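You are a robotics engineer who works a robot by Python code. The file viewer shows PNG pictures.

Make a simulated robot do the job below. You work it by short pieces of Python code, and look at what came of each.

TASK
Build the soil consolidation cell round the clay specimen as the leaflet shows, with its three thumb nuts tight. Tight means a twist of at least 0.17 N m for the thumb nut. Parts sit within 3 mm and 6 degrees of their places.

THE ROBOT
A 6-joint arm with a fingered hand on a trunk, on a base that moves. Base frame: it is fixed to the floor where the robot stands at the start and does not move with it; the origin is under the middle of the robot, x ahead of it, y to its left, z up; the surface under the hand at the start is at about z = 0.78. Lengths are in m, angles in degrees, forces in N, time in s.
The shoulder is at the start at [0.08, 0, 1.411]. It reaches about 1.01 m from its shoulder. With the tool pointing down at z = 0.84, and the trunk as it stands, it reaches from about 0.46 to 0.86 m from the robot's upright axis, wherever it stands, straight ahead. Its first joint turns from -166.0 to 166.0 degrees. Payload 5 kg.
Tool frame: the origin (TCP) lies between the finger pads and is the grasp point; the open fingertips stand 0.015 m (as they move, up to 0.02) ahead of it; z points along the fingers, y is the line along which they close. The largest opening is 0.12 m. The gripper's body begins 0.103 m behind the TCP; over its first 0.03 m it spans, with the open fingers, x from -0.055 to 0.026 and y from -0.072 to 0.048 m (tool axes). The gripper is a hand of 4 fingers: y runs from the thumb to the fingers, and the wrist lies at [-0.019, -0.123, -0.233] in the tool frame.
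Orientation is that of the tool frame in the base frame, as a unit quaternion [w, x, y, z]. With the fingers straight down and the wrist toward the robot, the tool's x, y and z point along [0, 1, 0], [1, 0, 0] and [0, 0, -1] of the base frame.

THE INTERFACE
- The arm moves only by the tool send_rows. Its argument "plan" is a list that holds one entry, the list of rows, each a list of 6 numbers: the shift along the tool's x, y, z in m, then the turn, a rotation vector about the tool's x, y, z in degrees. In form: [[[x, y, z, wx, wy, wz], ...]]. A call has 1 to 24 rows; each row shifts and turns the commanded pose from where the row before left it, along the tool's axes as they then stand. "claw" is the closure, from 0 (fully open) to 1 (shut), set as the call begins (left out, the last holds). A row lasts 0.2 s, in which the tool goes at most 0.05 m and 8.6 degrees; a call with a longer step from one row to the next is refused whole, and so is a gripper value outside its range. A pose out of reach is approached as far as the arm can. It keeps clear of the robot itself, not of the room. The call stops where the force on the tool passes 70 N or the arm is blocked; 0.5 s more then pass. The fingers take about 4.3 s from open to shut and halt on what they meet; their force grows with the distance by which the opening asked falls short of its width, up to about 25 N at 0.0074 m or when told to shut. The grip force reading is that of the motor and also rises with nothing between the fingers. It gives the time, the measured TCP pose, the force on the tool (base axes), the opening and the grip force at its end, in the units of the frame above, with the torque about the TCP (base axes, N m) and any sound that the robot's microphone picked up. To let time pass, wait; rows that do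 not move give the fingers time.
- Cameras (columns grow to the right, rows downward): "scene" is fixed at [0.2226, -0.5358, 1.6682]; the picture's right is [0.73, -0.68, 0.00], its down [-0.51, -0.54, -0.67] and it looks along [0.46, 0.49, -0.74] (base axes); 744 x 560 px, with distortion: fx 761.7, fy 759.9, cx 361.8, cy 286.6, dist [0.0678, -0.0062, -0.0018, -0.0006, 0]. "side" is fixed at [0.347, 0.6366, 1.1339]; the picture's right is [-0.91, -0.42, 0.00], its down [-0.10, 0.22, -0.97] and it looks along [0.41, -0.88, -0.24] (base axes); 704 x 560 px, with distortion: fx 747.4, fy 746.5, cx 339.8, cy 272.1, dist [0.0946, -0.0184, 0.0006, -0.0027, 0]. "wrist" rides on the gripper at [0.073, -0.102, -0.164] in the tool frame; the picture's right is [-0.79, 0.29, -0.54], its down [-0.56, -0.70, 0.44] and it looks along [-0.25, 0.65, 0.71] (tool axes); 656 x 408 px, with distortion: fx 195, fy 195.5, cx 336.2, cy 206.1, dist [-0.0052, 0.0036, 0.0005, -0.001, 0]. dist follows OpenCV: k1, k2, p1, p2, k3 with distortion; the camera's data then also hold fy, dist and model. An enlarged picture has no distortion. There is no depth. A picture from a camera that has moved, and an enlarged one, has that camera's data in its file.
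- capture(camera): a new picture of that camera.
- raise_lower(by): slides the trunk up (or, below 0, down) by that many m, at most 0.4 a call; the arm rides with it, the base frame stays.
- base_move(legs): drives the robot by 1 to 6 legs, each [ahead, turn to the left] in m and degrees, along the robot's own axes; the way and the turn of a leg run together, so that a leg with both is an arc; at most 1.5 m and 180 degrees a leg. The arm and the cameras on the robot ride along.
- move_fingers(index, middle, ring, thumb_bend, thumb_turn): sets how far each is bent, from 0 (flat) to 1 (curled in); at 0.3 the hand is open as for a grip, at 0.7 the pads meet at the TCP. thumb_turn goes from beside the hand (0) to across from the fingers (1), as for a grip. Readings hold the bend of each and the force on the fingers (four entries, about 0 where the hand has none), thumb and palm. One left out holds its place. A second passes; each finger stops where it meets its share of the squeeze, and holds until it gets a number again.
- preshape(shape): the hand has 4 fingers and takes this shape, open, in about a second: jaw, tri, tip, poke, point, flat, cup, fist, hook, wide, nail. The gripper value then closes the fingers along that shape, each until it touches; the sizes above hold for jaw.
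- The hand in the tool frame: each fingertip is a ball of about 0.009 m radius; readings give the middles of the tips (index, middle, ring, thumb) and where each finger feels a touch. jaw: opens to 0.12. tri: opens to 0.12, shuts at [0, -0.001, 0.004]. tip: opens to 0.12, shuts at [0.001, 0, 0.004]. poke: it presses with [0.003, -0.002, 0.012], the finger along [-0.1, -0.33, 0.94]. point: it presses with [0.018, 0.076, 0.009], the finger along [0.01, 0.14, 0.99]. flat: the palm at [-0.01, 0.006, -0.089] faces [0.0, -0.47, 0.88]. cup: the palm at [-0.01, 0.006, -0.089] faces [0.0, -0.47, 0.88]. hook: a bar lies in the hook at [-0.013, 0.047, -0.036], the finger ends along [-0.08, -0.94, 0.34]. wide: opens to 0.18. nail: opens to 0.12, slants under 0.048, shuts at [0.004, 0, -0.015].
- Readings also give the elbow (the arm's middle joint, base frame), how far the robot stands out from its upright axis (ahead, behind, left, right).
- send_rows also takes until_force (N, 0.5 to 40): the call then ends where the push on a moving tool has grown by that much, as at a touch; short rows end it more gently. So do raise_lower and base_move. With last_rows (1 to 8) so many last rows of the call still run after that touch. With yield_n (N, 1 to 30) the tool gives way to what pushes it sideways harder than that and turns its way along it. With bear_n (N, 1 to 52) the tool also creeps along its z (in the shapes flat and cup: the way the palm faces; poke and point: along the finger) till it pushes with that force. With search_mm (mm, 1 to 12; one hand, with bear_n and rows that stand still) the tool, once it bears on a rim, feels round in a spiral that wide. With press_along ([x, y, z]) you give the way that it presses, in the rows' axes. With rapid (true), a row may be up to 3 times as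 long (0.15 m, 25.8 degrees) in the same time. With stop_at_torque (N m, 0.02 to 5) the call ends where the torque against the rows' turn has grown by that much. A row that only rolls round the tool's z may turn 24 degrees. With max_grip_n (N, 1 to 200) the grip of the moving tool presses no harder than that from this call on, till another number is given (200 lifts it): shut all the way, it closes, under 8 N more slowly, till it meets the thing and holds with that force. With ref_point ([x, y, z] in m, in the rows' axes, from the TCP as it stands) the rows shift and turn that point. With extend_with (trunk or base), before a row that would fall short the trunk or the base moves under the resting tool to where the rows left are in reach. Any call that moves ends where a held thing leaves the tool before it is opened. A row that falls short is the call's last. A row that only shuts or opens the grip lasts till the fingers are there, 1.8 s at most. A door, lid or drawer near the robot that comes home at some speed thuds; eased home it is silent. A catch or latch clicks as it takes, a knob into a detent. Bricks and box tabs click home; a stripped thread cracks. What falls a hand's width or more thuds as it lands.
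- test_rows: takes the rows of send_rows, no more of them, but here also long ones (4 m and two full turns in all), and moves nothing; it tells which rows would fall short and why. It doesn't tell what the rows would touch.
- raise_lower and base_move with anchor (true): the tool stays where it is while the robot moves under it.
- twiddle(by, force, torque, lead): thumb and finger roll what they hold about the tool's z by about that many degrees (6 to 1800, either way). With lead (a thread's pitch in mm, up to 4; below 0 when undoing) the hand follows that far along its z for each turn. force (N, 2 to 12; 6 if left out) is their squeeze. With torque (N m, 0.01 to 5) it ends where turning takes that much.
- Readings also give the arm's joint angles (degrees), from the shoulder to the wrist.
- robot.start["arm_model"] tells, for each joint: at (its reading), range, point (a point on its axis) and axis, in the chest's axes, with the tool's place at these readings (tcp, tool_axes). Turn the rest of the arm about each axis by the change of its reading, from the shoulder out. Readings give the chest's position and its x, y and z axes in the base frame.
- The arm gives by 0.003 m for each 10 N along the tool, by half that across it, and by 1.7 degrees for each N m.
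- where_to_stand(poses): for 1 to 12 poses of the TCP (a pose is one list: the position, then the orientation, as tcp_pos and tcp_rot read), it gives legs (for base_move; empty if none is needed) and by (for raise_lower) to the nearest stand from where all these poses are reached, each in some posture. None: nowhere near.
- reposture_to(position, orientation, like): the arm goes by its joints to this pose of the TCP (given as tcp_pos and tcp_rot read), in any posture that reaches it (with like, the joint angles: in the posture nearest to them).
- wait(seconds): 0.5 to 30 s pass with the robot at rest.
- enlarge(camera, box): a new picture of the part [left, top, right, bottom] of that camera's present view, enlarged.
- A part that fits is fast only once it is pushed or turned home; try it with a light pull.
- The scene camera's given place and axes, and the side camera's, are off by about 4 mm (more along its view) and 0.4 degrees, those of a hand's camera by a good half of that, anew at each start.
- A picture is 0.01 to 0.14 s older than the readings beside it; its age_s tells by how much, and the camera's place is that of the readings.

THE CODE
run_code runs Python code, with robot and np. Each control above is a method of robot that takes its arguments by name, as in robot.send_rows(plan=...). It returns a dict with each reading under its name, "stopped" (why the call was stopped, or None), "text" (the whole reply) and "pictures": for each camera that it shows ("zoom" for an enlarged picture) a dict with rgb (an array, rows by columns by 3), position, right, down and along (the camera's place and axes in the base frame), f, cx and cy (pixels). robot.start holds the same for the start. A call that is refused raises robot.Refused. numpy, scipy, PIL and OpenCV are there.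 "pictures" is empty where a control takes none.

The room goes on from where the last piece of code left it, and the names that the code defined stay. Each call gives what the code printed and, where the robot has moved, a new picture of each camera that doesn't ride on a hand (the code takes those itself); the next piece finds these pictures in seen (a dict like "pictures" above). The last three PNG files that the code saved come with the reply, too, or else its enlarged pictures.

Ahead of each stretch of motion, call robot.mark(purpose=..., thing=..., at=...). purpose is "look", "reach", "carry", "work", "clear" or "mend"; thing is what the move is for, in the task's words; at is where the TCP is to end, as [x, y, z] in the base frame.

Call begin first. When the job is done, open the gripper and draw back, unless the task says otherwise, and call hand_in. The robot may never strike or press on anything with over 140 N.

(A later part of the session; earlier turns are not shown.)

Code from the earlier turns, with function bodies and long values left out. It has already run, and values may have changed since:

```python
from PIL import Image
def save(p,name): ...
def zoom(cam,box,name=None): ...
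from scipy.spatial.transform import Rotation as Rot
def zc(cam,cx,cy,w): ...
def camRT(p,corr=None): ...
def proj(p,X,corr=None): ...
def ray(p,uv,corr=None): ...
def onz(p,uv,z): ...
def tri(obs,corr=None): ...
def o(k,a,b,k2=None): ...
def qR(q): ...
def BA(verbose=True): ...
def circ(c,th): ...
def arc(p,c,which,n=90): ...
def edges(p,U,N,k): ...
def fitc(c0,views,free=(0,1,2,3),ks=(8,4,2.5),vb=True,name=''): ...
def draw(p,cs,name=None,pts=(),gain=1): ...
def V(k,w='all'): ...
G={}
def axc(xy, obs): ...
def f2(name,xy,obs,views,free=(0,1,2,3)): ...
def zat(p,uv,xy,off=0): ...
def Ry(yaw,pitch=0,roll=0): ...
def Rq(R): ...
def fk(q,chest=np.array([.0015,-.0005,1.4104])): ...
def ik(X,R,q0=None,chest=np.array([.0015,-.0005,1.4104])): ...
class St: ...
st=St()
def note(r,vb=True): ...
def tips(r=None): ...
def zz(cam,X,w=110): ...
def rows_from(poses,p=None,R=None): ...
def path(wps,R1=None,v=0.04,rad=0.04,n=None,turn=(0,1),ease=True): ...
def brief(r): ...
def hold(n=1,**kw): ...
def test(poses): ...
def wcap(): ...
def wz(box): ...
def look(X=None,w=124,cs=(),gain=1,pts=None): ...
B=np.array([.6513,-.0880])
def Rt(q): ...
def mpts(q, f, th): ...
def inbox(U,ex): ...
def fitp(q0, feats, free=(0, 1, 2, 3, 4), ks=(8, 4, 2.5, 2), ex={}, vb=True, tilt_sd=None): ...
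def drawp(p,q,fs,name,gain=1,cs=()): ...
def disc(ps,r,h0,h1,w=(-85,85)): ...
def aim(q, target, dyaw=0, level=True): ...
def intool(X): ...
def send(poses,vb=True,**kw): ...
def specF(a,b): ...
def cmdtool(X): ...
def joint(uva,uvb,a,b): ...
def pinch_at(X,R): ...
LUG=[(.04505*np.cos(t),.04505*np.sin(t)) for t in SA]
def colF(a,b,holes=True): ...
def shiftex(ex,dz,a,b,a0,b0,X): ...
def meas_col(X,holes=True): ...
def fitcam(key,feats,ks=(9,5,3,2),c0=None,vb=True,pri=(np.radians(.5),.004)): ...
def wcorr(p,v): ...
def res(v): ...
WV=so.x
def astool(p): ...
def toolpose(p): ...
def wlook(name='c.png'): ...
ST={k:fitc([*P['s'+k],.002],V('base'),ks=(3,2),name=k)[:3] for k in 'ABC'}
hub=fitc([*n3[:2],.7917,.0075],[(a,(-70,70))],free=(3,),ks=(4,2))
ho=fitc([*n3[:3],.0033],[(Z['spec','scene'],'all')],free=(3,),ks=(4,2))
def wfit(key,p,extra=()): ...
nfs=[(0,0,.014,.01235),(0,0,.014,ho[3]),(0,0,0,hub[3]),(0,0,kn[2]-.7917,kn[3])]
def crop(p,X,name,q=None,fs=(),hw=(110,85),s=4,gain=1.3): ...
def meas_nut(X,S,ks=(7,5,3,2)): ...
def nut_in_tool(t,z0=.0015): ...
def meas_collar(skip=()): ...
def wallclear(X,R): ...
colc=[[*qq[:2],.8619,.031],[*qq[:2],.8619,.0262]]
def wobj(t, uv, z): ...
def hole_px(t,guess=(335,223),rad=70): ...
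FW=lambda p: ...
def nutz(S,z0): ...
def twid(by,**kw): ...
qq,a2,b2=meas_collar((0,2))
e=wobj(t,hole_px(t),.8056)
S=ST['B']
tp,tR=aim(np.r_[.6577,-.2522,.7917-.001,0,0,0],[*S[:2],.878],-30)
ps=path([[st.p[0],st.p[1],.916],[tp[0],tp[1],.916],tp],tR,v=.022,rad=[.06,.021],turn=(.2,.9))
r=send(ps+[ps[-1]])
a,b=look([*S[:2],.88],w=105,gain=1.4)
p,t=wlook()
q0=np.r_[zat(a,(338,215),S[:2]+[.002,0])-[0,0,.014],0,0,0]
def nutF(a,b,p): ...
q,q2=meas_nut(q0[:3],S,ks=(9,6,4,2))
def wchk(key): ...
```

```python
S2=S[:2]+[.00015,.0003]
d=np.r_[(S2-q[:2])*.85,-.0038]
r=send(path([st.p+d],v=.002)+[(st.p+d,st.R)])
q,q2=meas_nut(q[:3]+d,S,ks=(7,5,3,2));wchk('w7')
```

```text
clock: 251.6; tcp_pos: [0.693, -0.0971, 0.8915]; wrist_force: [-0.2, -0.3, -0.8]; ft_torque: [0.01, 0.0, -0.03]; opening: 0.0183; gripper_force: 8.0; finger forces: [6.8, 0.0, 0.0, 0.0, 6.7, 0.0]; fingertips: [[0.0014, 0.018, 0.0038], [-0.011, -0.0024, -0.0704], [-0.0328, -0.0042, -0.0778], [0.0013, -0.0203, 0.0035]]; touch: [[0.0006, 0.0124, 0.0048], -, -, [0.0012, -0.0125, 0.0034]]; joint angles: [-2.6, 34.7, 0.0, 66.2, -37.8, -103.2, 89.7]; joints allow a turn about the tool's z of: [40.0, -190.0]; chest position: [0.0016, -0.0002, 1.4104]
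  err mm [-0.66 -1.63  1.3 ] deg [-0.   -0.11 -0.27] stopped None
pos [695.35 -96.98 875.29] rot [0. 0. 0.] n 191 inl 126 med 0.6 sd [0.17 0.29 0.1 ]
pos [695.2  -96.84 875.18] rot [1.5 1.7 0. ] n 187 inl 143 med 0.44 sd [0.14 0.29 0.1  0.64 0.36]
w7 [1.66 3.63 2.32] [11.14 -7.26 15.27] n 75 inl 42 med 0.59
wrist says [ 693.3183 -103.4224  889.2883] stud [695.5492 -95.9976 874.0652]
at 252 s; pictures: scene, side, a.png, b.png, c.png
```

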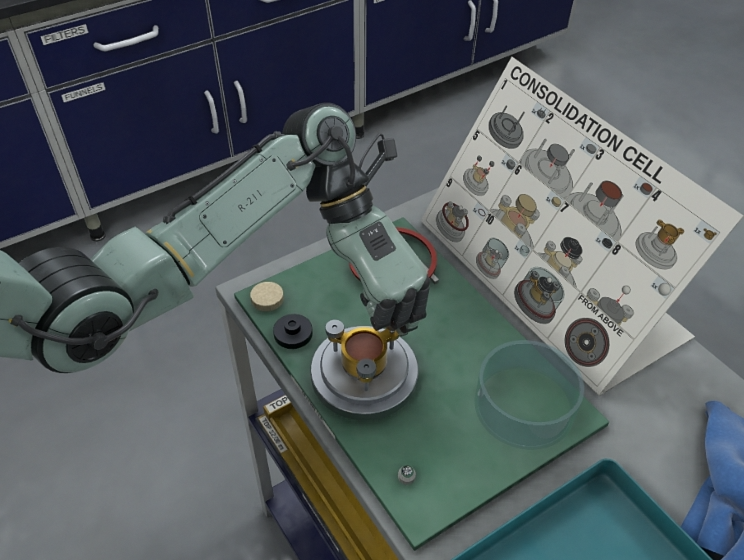

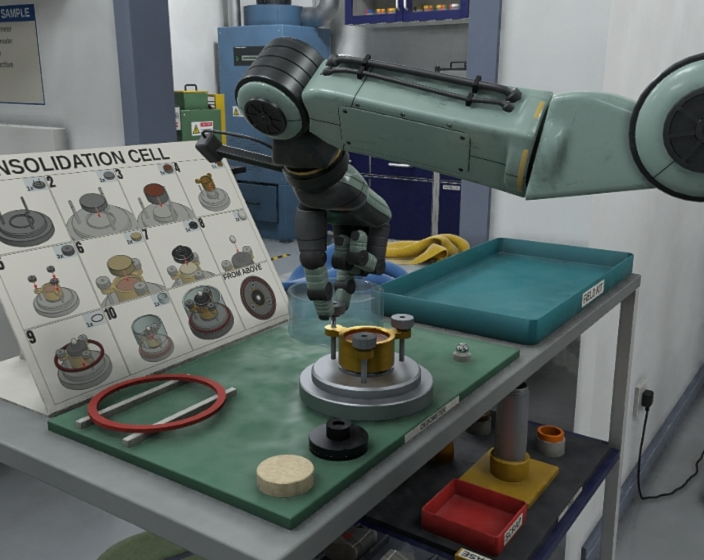

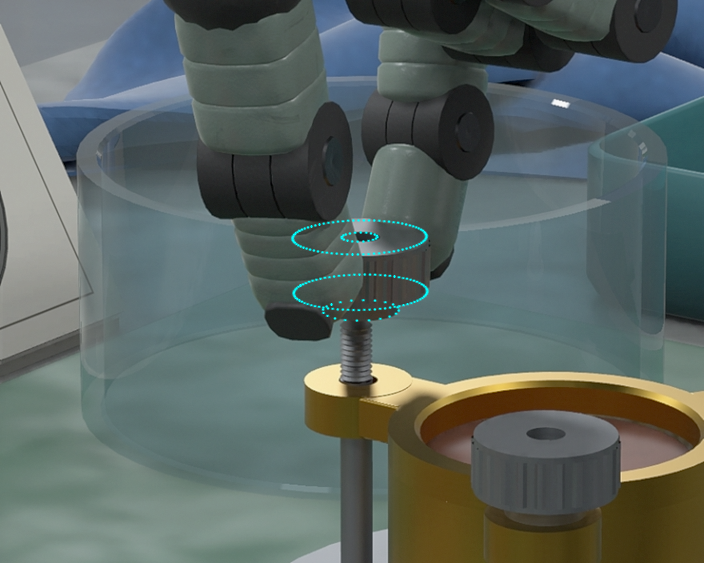

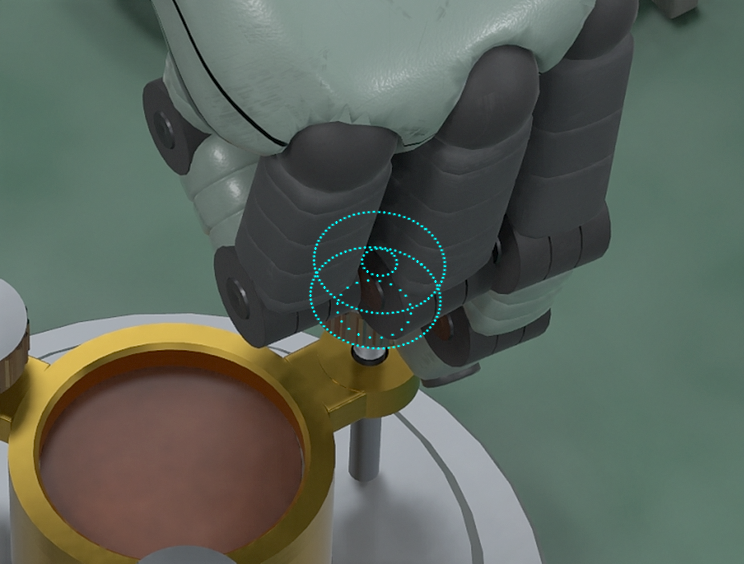

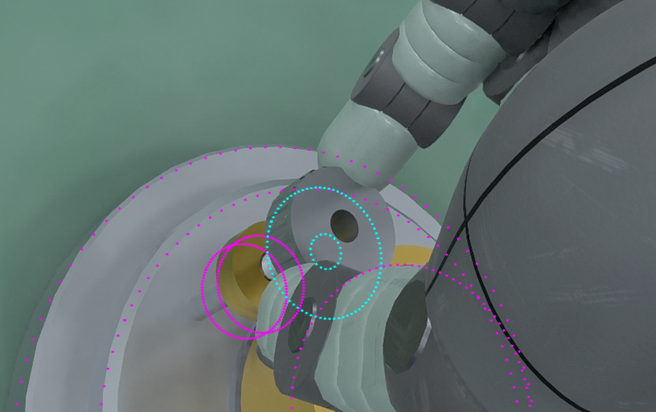

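```python
d=np.r_[.0003,.0009,0];z0=st.p[2]
zs=np.cumsum([.0002,.0004,.0006,.0007,.0008,.001,.0015,.0015,.0012,.0008,.0006,.0004,0])
r=send([(st.p+d-[0,0,z],st.R) for z in zs],until_force=3)
q,q2=meas_nut([*S2,.8753+st.p[2]-z0],S)
```

```text
clock: 254.4; tcp_pos: [0.6937, -0.0959, 0.8822]; wrist_force: [0.9, 2.4, -0.8]; ft_torque: [0.03, 0.0, -0.01]; opening: 0.0183; gripper_force: 7.6; finger forces: [6.4, 0.0, 0.0, 0.1, 8.4, 0.0]; fingertips: [[0.0014, 0.018, 0.0038], [-0.011, -0.0024, -0.0704], [-0.0328, -0.0042, -0.0778], [0.001, -0.0206, 0.0036]]; touch: [[0.0017, 0.0113, 0.0047], -, -, [0.0004, -0.0127, 0.0028]]; joint angles: [-2.6, 34.8, 0.0, 64.4, -37.6, -101.9, 90.8]; joints allow a turn about the tool's z of: [40.0, -190.0]; chest position: [-0.001, 0.0016, 1.4107]
  err mm [-0.26 -1.33  1.7 ] deg [-0.   -0.11 -0.27] stopped None
pos [695.75 -95.83 865.76] rot [0. 0. 0.] n 164 inl 139 med 0.21 sd [0.08 0.14 0.06]
pos [695.7  -95.74 865.77] rot [0.26 0.04 0.  ] n 158 inl 139 med 0.18 sd [0.09 0.18 0.06 0.45 0.29]
at 254 s; pictures: scene, side, a.png, b.png
```

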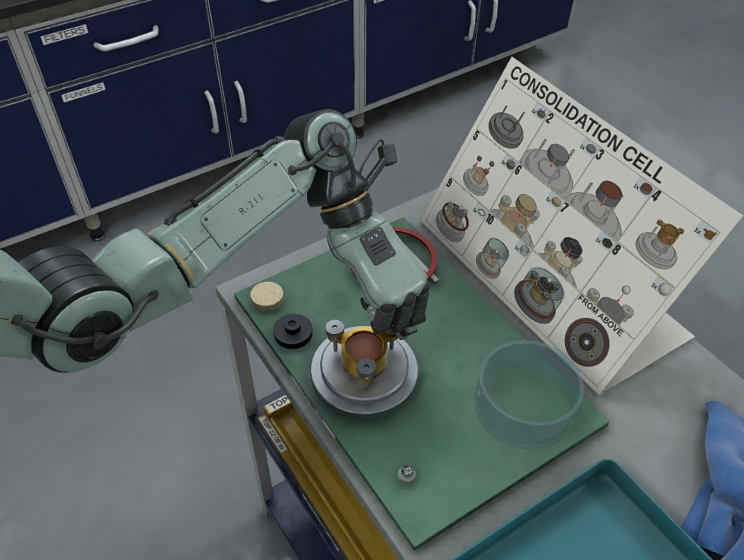

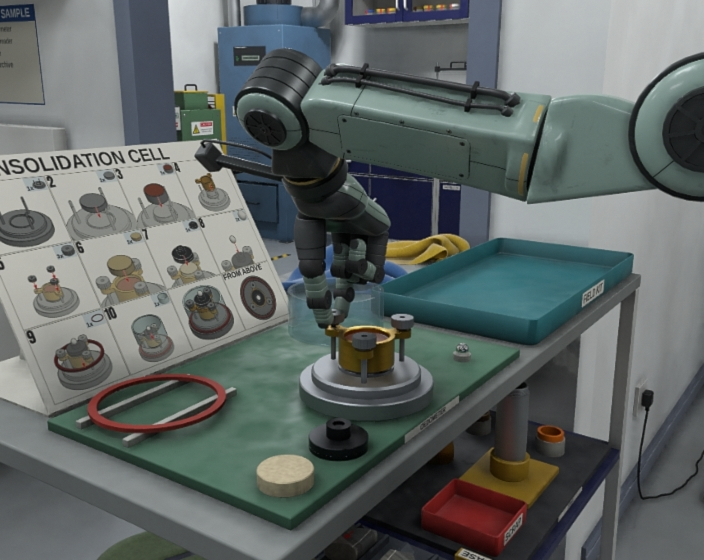

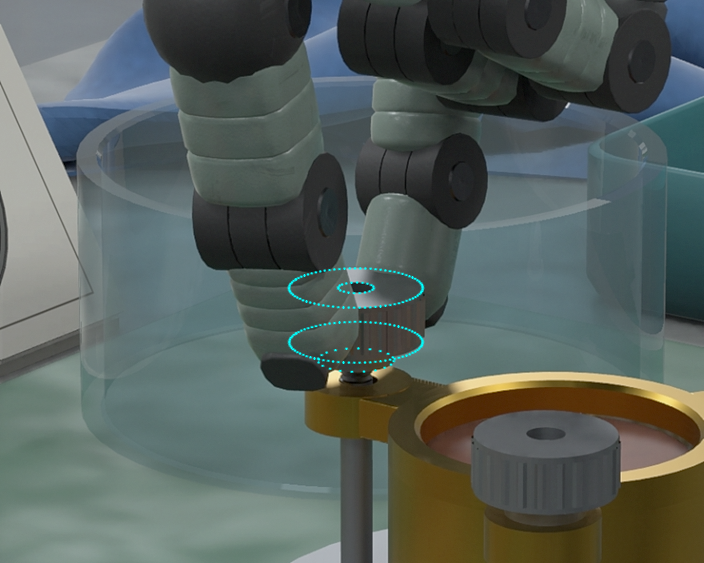

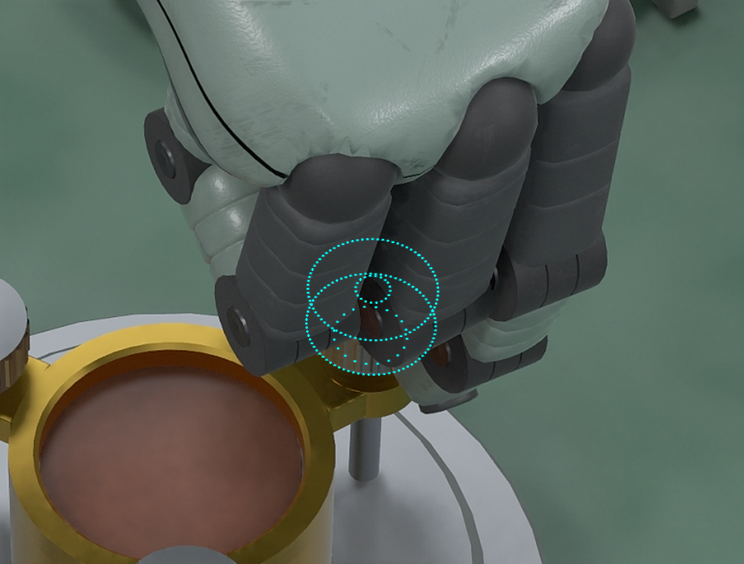

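```python
print(r['robot x, y, heading'],r['chest axes'])
robot.mark(purpose='work',thing='third thumb nut',at=(st.p-[0,0,.005]).tolist())
r=twid(1150,force=6,torque=.22,lead=1.7);print(r['text'])
q,q2=meas_nut([*S2,.8617],S);qq,a2,b2=meas_collar((0,1,2))
```

```text
[-0.0016, 0.0025, -0.1] [[1.0, 0.0001, -0.0002], [-0.0001, 1.0, -0.0003], [0.0002, 0.0003, 1.0]]
clock: 348.3; tcp_pos: [0.7124, -0.0906, 0.8809]; wrist_force: [0.0, 0.1, -0.7]; ft_torque: [-0.01, -0.07, -0.02]; opening: 0.0384; gripper_force: 0.0; finger forces: [0.1, 0.0, 0.0, 0.0, 0.0, 0.0]; fingertips: [[0.0002, 0.0295, 0.0048], [-0.0122, -0.0038, -0.0556], [-0.0333, -0.008, -0.0654], [0.0002, -0.0301, 0.0044]]; joint angles: [-2.2, 30.6, 0.0, 71.5, -35.9, -92.0, 72.8]; chest position: [-0.0012, 0.0011, 1.4107]; fingers rolled: 1134.0; strokes: 26; stopped: it turns too hard, or the strokes slip, at about 0.11 N m
  err mm [18.44  3.97  5.75] deg [-0.01 -0.23 20.06] stopped it turns too hard, or the strokes slip, at about 0.11 N m
clock: 348.3
tcp_pos: [0.7124, -0.0906, 0.8809]
tcp_rot: [0.0, 0.991, 0.131, 0.002]
wrist_force: [0.0, 0.1, -0.7]
ft_torque: [-0.01, -0.07, -0.02]
opening: 0.0384
gripper_force: 0.0
shape: tip
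bend: [0.55, 0.93, 0.95, 0.58, 1.0]
finger forces: [0.1, 0.0, 0.0, 0.0, 0.0, 0.0]
fingertips: [[0.0002, 0.0295, 0.0048], [-0.0122, -0.0038, -0.0556], [-0.0333, -0.008, -0.0654], [0.0002, -0.0301, 0.0044]]
joint angles: [-2.2, 30.6, 0.0, 71.5, -35.9, -92.0, 72.8]
elbow: [0.3236, 0.0075, 1.0794]
trunk travel left (down, up): [-0.69, 0.15]
robot x, y, heading: [-0.0016, 0.0025, -0.1]
stands out: [0.77, 0.296, 0.338, 0.338]
chest position: [-0.0012, 0.0011, 1.4107]
chest axes: [[1.0, 0.0, 0.0], [0.0, 1.0, 0.0001], [0.0, -0.0001, 1.0]]
fingers rolled: 1134.0
strokes: 26
stopped: it turns too hard, or the strokes slip, at about 0.11 N m
pos [695.72 -95.81 861.56] rot [0. 0. 0.] n 169 inl 115 med 0.32 sd [0.09 0.15 0.06]
pos [695.73 -96.49 861.31] rot [-0.98  2.57  0.  ] n 178 inl 132 med 0.33 sd [0.13 0.27 0.09 0.7  0.41]
pos [651.21 -87.52 829.82] rot [ 0.04  0.44 -0.2 ] n 460 inl 418 med 0.26 sd [0.04 0.05 0.02 0.04 0.05 0.08]
at 348 s; pictures: scene, side, b.png, a.png
```

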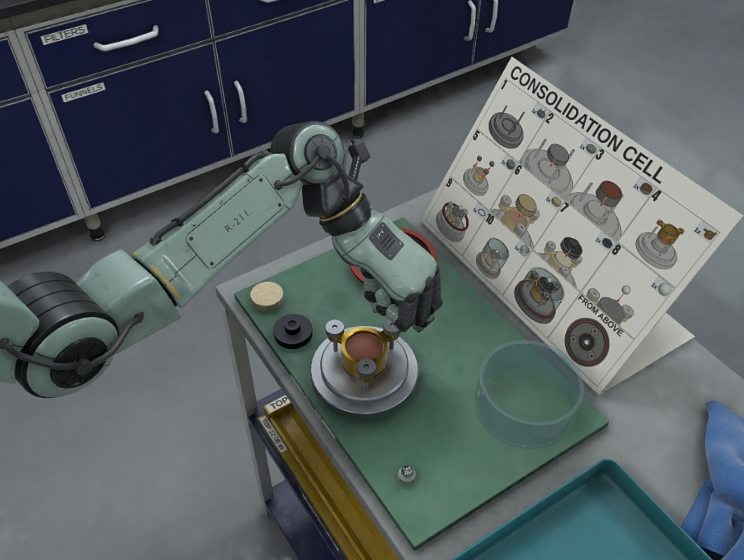

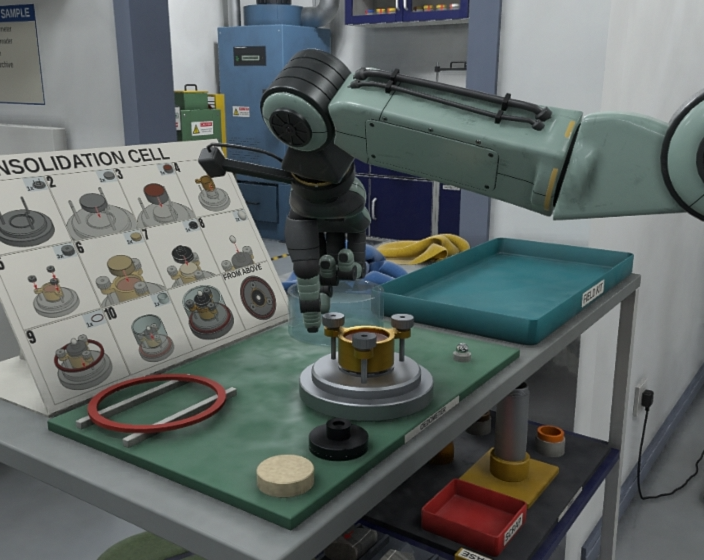

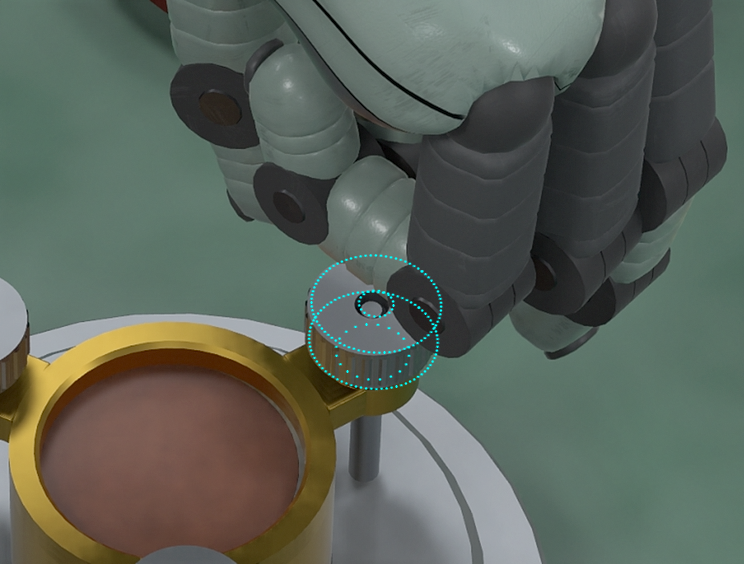

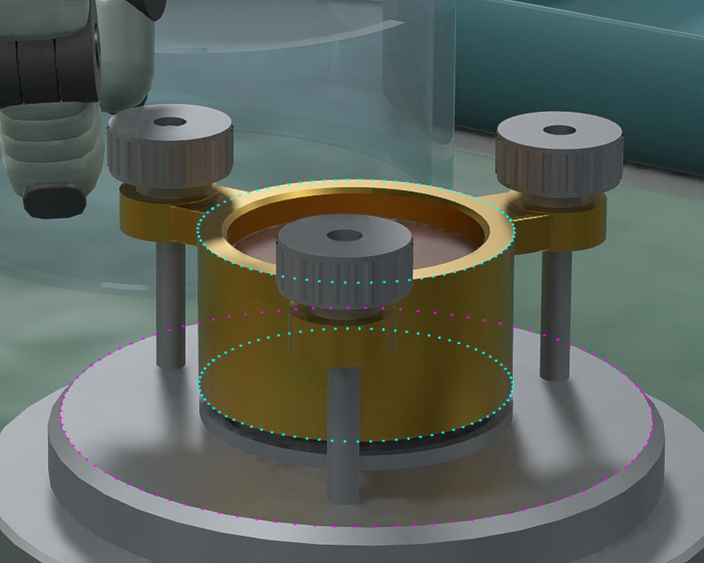

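```python
st.p=np.array(r['tcp_pos'])-[0,-.0013,.0015];st.R=qR(r['tcp_rot'])
tR=Ry(-75);tp=np.r_[S2+[0,.0012],.8740]-tR@[.0004,-.0005,0]
robot.mark(purpose='mend',thing='third thumb nut',at=tp.tolist())
r=send(path([tp],tR,v=.006)+[(tp,tR)],until_force=3)
p,t=wlook();print(hole_px(t),wobj(t,hole_px(t),.8756-.0015)*1000)
a,b=look([*S2,.87],w=105,gain=1.4)
```

```text
clock: 349.8; tcp_pos: [0.6975, -0.0962, 0.8758]; wrist_force: [-0.9, 0.2, 0.0]; ft_torque: [0.01, 0.03, 0.01]; opening: 0.0384; gripper_force: 0.0; finger forces: [0.0, 0.1, 0.1, 0.1, 0.1, 0.1]; fingertips: [[0.0002, 0.0295, 0.0048], [-0.0122, -0.0038, -0.0556], [-0.0333, -0.008, -0.0654], [0.0002, -0.0301, 0.0044]]; joint angles: [-1.9, 28.2, 0.0, 74.6, -36.1, -92.5, 72.0]; joints allow a turn about the tool's z of: [50.0, -170.0]; chest position: [-0.0011, 0.0014, 1.4107]
  err mm [ 2.06 -1.12  1.8 ] deg [-0.21 -0.14 -0.18] stopped None
[362.3617 227.3867] [-2.1848 -2.5354  4.4015]
at 350 s; pictures: scene, side, c.png, a.png, b.png
```

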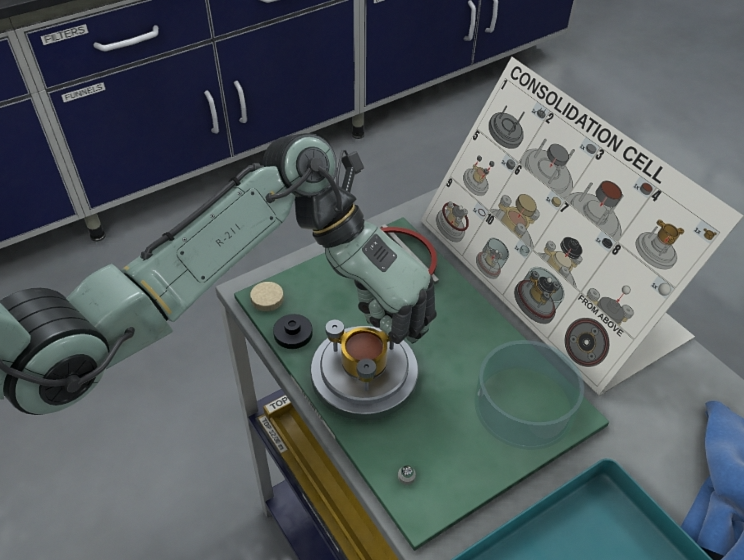

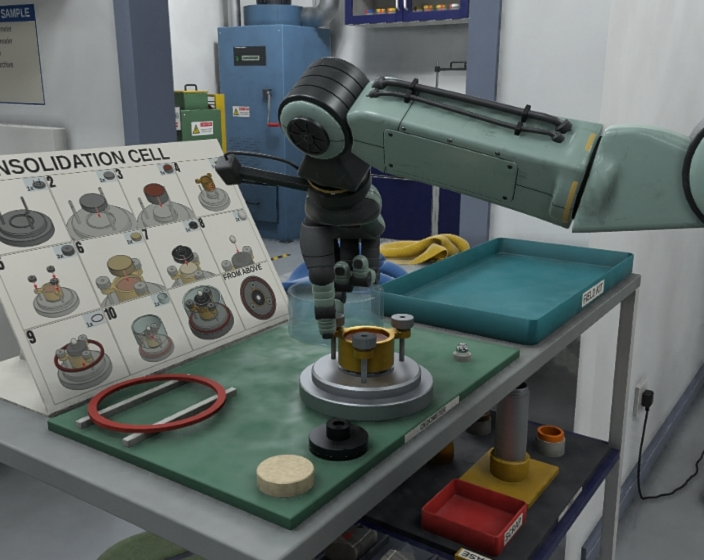

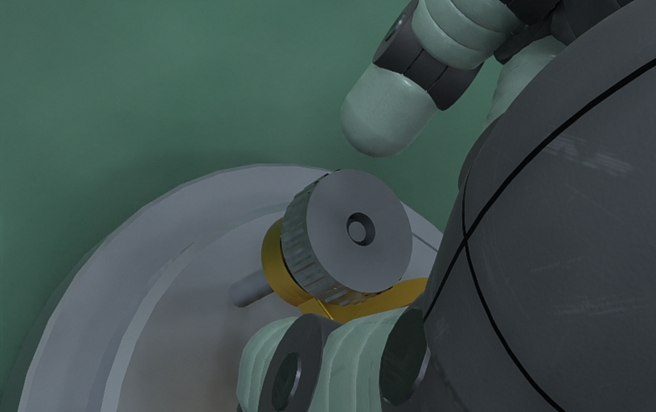

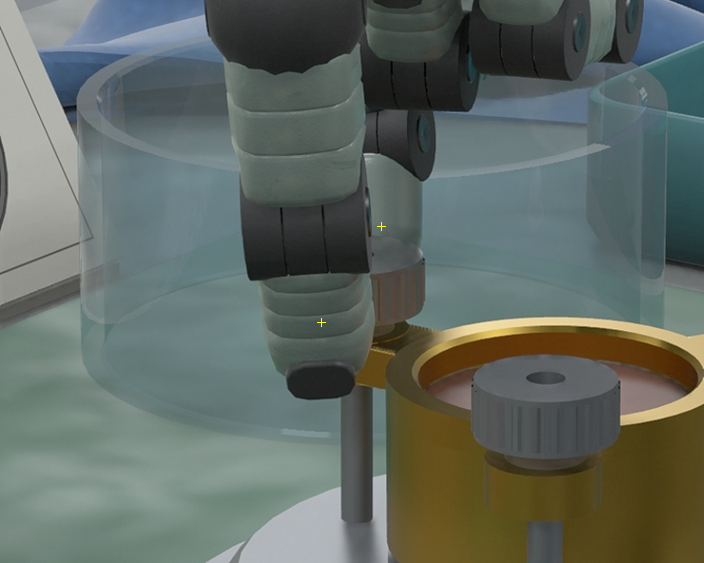

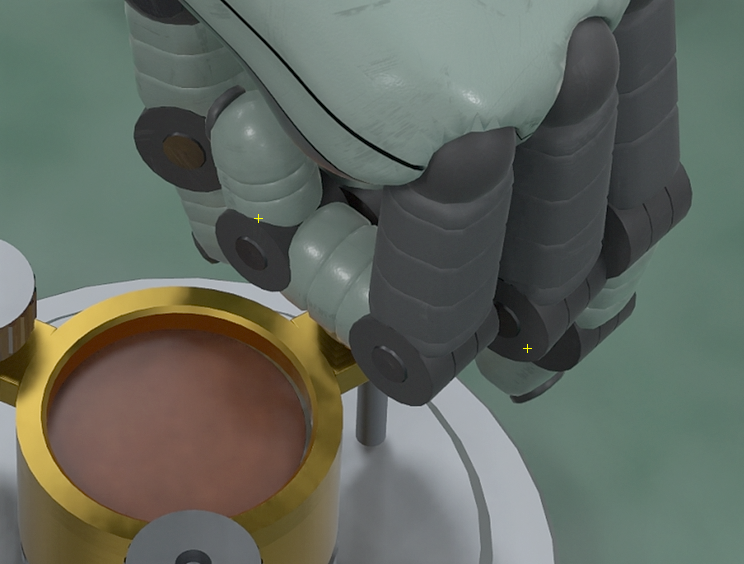

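```python
def nut_tool(t,zt,g=(350,228)):
    X=onz(t,g,zt);q=fitp([X[0],X[1],zt],[(t,(0,0,0,.01235),(-180,180)),(t,(0,0,0,.0033),(-180,180))],free=(0,1),ks=(10,6,3,2),vb=False);return q[:3]
tp=st.p+[-.0019,-.0016,-.001]
r=send(path([tp],n=3)+[(tp,st.R)])
p,t=wlook('a.png');print(nut_tool(t,-.001)*1000)
r=hold(3,claw=1,max_grip_n=200)
p,t=wlook();print(nut_tool(t,-.001)*1000)
```

```text
clock: 350.7; tcp_pos: [0.6944, -0.0976, 0.8746]; wrist_force: [0.6, -0.1, 0.3]; ft_torque: [0.0, -0.02, -0.01]; opening: 0.0384; gripper_force: 0.0; finger forces: [0.0, 0.1, 0.1, 0.0, 0.0, 0.0]; fingertips: [[0.0002, 0.0295, 0.0048], [-0.0122, -0.0038, -0.0556], [-0.0333, -0.008, -0.0654], [0.0002, -0.0301, 0.0044]]; joint angles: [-1.7, 27.8, 0.0, 75.0, -36.1, -92.4, 71.8]; joints allow a turn about the tool's z of: [60.0, -170.0]; chest position: [-0.0011, 0.0013, 1.4107]
  err mm [ 0.86 -0.92  1.6 ] deg [-0.21 -0.14 -0.18] stopped None
[ 0.4989  0.0003 -1.    ]
clock: 352.8; tcp_pos: [0.6958, -0.0969, 0.8728]; wrist_force: [1.6, 2.0, -0.2]; mean force: [-0.43, 0.81, 0.06]; ft_torque: [0.03, 0.0, 0.09]; opening: 0.0164; gripper_force: 24.7; finger forces: [24.7, 0.1, 0.0, 0.1, 25.7, 0.0]; fingertips: [[0.0025, 0.0166, 0.0046], [-0.0109, -0.0041, -0.0667], [-0.033, -0.0065, -0.0755], [-0.0001, -0.0191, 0.0032]]; touch: [[0.0002, 0.0105, 0.0051], -, -, [-0.0001, -0.0124, 0.0031]]; joint angles: [-1.7, 27.8, 0.0, 74.9, -36.1, -92.3, 71.8]; joints allow a turn about the tool's z of: [60.0, -170.0]; chest position: [-0.0008, 0.0015, 1.4107]
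  err mm [ 2.26 -0.22 -0.2 ] deg [-0.21 -0.14 -0.07] stopped None
[-0.4782  0.6991 -1.    ]
at 353 s; pictures: scene, side, a.png, c.png
```

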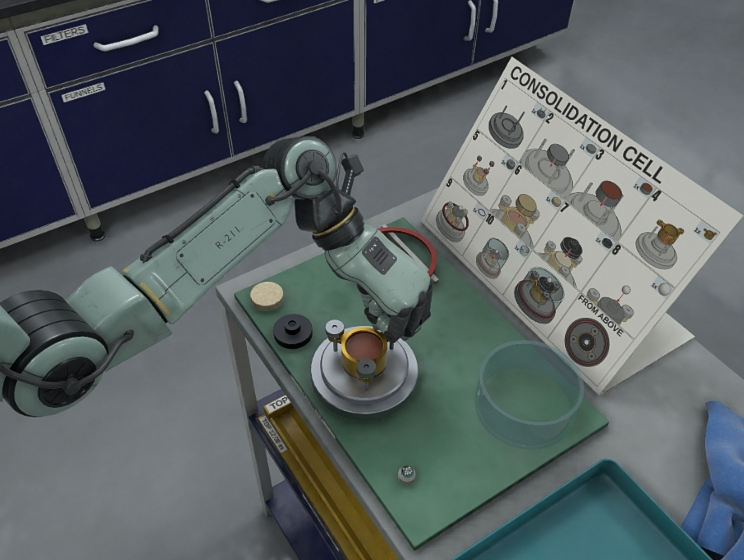

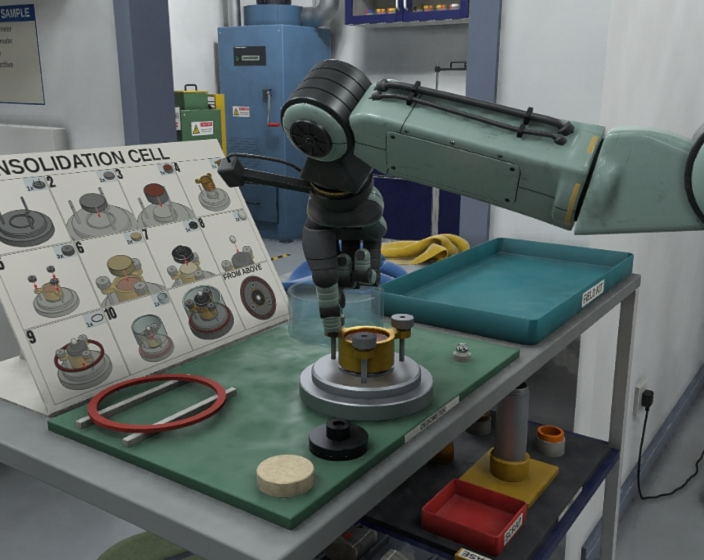

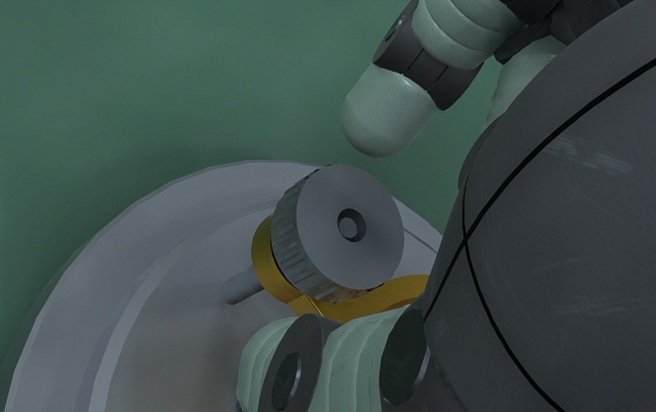

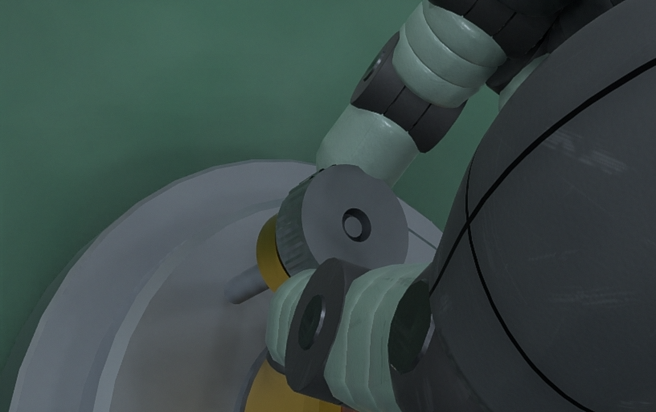

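```python
def turn(deg,step=2,**kw):
    n=int(round(abs(deg)/step));ps=[(st.p.copy(),st.R@Rot.from_euler('z',deg*(i+1)/n,degrees=True).as_matrix()) for i in range(n)]
    r=robot.send_rows(plan=[rows_from(ps)],**kw);note(r,False)
    if r['stopped']:
        a=Rot.from_matrix(st.R.T@qR(r['tcp_rot'])).as_rotvec()[2];st.R=st.R@Rot.from_rotvec([0,0,a]).as_matrix()
    else: st.R=ps[-1][1]
    brief(r);print('  yaw',np.degrees(np.arctan2(st.R[1,1],st.R[0,1])));return r
r=turn(20,stop_at_torque=.18)
p,t=wlook();a,b=look([*S2,.87],w=105,gain=1.4)
```

```text
clock: 355.3; tcp_pos: [0.6943, -0.0969, 0.8733]; wrist_force: [-1.1, 1.8, -0.2]; ft_torque: [-0.04, 0.01, 0.1]; opening: 0.0161; gripper_force: 25.0; finger forces: [22.9, 0.1, 0.1, 0.1, 25.6, 0.1]; fingertips: [[0.0025, 0.0166, 0.0046], [-0.0106, -0.0034, -0.0686], [-0.0332, -0.0055, -0.0777], [-0.0005, -0.02, 0.004]]; touch: [[0.0012, 0.0114, 0.0051], -, -, [-0.0003, -0.0123, 0.004]]; joint angles: [-2.5, 34.9, 0.0, 62.9, -37.3, -100.7, 91.1]; joints allow a turn about the tool's z of: [30.0, -190.0]; chest position: [-0.0011, 0.0016, 1.4107]
  err mm [ 0.76 -0.22  0.3 ] deg [0.12 0.11 0.07] stopped None
  yaw -95.0
at 355 s; pictures: scene, side, c.png, a.png, b.png
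```

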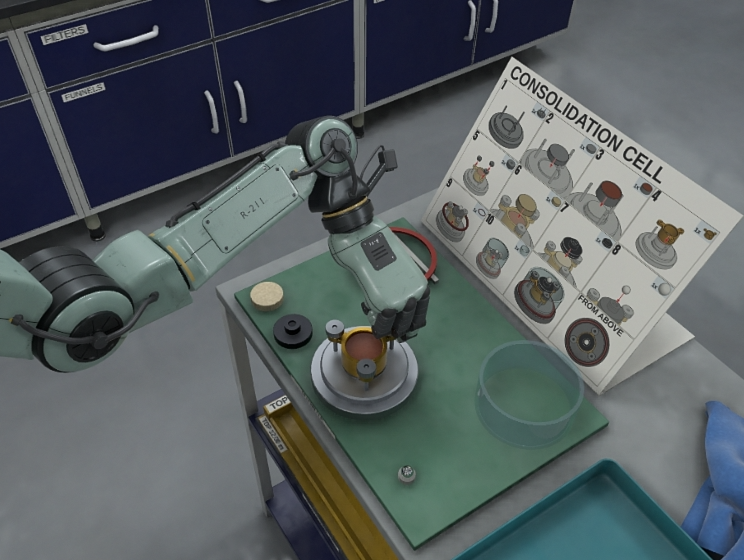

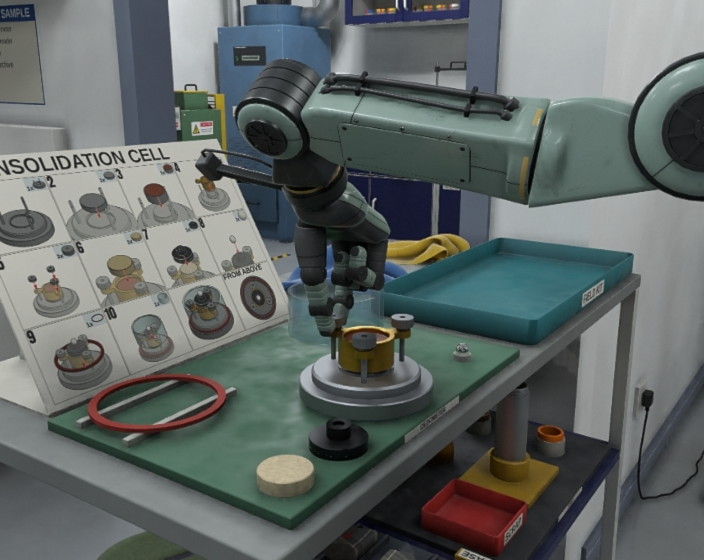

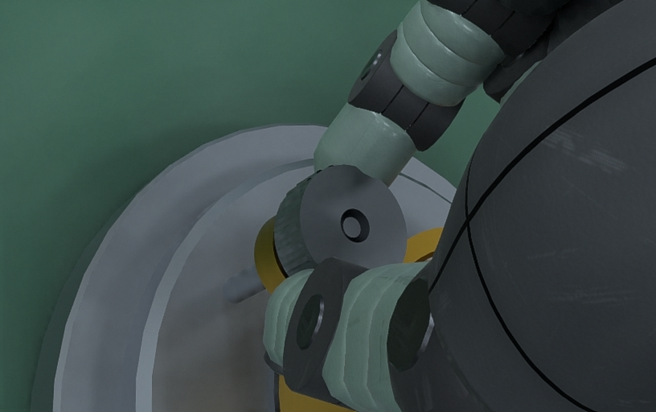

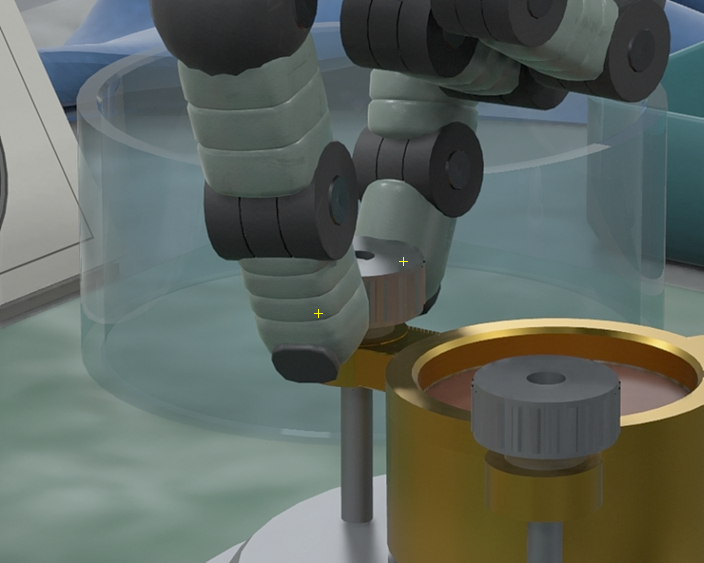

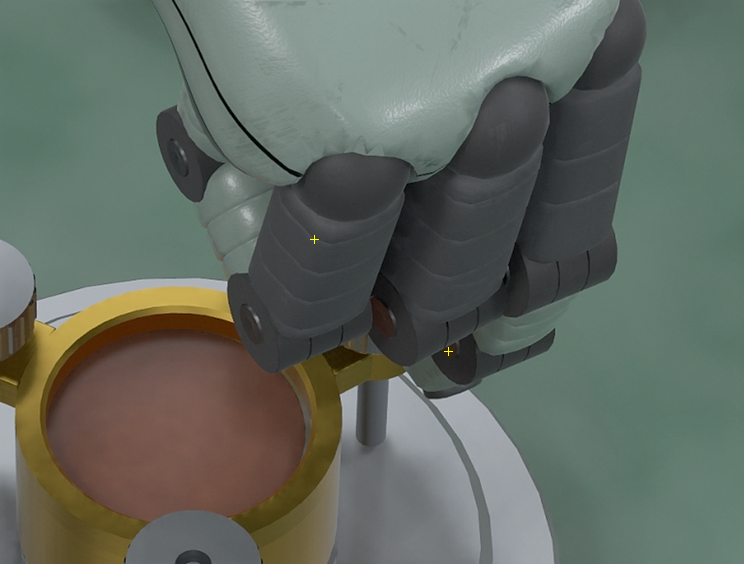

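```python
tprev=t
r=turn(20,stop_at_torque=.16)
p,t=wlook(None)
im=np.hstack([crop(x,[0,0,.004],None,hw=(80,80),s=3,gain=1.9) for x in(tprev,t)]);Image.fromarray(im).save('c.png')
qq,a2,b2=meas_collar((0,1,2))
```

```text
clock: 357.8; tcp_pos: [0.6943, -0.0969, 0.8731]; wrist_force: [-1.4, 5.0, -0.3]; ft_torque: [0.0, -0.03, 0.17]; opening: 0.0163; gripper_force: 24.3; finger forces: [23.0, 0.1, 0.0, 0.0, 27.2, 0.0]; fingertips: [[0.0025, 0.0166, 0.0046], [-0.0106, -0.0034, -0.0686], [-0.0332, -0.0055, -0.0777], [0.0001, -0.0201, 0.0032]]; touch: [[0.0015, 0.0108, 0.0055], -, -, [0.0009, -0.0135, 0.0041]]; joint angles: [-1.9, 43.4, 0.0, 47.3, -33.8, -106.3, 111.7]; joints allow a turn about the tool's z of: [20.0, -210.0]; chest position: [-0.0012, 0.0019, 1.4107]
  err mm [ 0.76 -0.22  0.1 ] deg [ 0.11 -0.02  0.04] stopped None
  yaw -115.0
pos [651.06 -87.21 829.69] rot [ 0.07  0.64 -0.06] n 459 inl 403 med 0.27 sd [0.04 0.05 0.02 0.04 0.05 0.09]
at 359 s; pictures: scene, side, c.png, a.png
```

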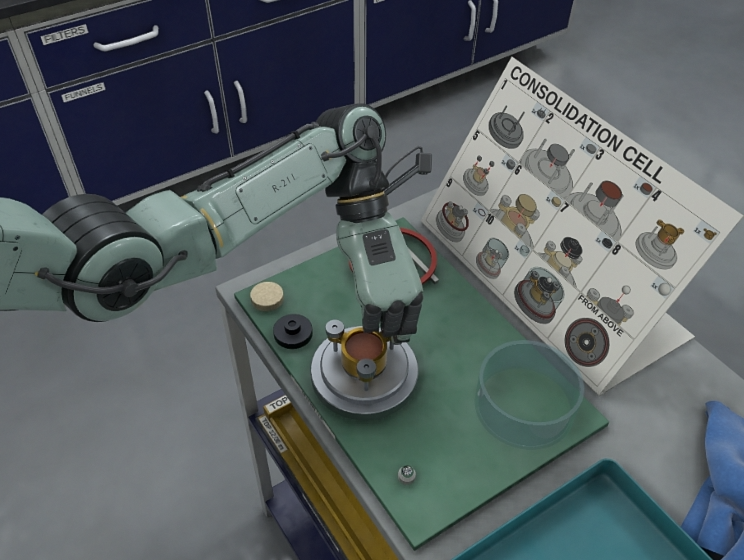

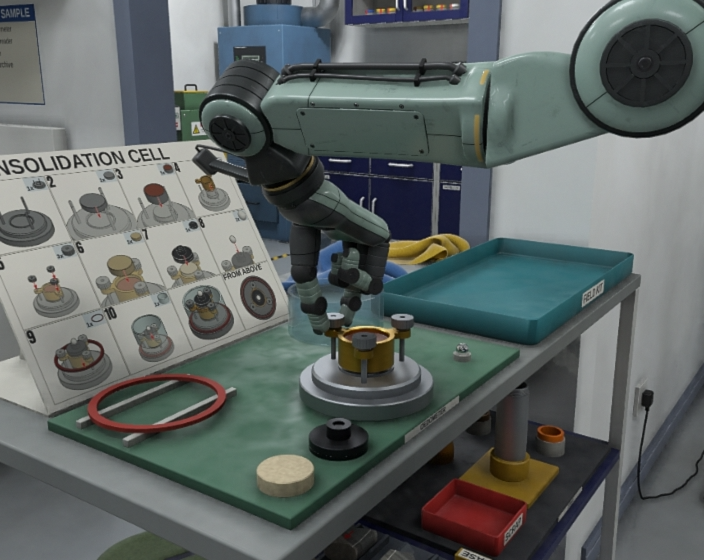

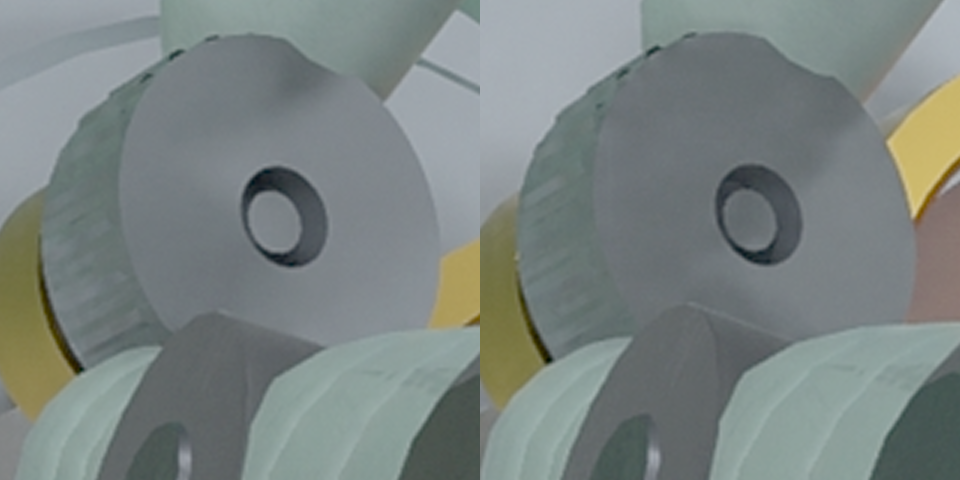

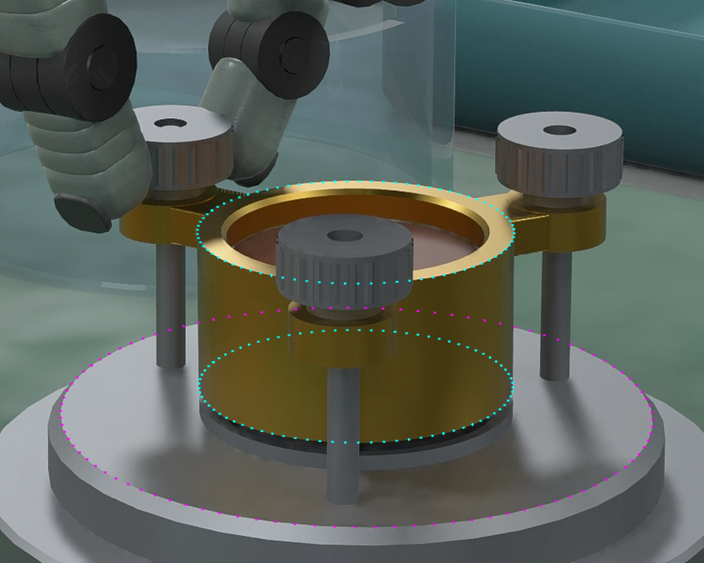

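```python
NS={'A':np.array([.63606,-.04545]),'B':np.array([.69572,-.0958]),'C':np.array([.62225,-.12205])}
def goto_nut(k,yaw,thing,corr=(0,0,0)):
    r=hold(1,claw=.70,vb=False)
    tR=Ry(yaw);tp=np.r_[NS[k],.8735]-tR@[.0004,-.0005,0]+corr
    robot.mark(purpose='reach',thing=thing,at=tp.tolist())
    ps=path([[st.p[0],st.p[1],.908],[tp[0],tp[1],.908],tp+[0,0,.018]],tR,v=.02,rad=[.012,.014],turn=(0.1,.97));print(len(ps))
    r=send(ps+[ps[-1]])
    p,t=wlook('a.png');z=.8759;X=onz(t,(305,258),st.p[2]+.0005-z)
    nt=nut_tool(t,st.p[2]+.0005-z,proj(t,[.0004,-.0005,st.p[2]+.0005-z]));print('nut in tool',nt*1000)
    drawp(t,np.r_[nt,0,0,0],[(0,0,0,.01235)],'a.png');return tp,nt
tp,nt=goto_nut('C',-15,'first thumb nut')
def meas_base():
    a2,b2=zz('side',[*B,.83],150),zz('scene',[*B,.83],140)
    return fitc(G['led_top'],[(a2,(-80,80)),(b2,(-80,80))],free=(0,1),ks=(3,2),name='base')
meas_base()
```

```text
18
clock: 365.4; tcp_pos: [0.6218, -0.1243, 0.8909]; wrist_force: [-0.2, 1.0, 0.7]; ft_torque: [-0.04, -0.02, -0.01]; opening: 0.0388; gripper_force: 0.1; finger forces: [0.0, 0.1, 0.0, 0.0, 0.0, 0.1]; fingertips: [[0.001, 0.0272, 0.0041], [-0.011, -0.0038, -0.0559], [-0.0314, -0.0079, -0.066], [0.0002, -0.028, 0.0029]]; joint angles: [14.9, 9.9, 0.0, 104.9, -0.1, -77.6, 0.1]; joints allow a turn about the tool's z of: [90.0, -110.0]; chest position: [-0.0012, 0.0012, 1.4107]
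  err mm [-0.83 -1.73 -0.6 ] deg [-0.02 -0.16 -0.11] stopped None
nut in tool [ 1.6063 -0.1778 16.1   ]
base [651.27 -87.95 812.    73.85] n 158 med 0.24
at 365 s; pictures: scene, side, a.png
```

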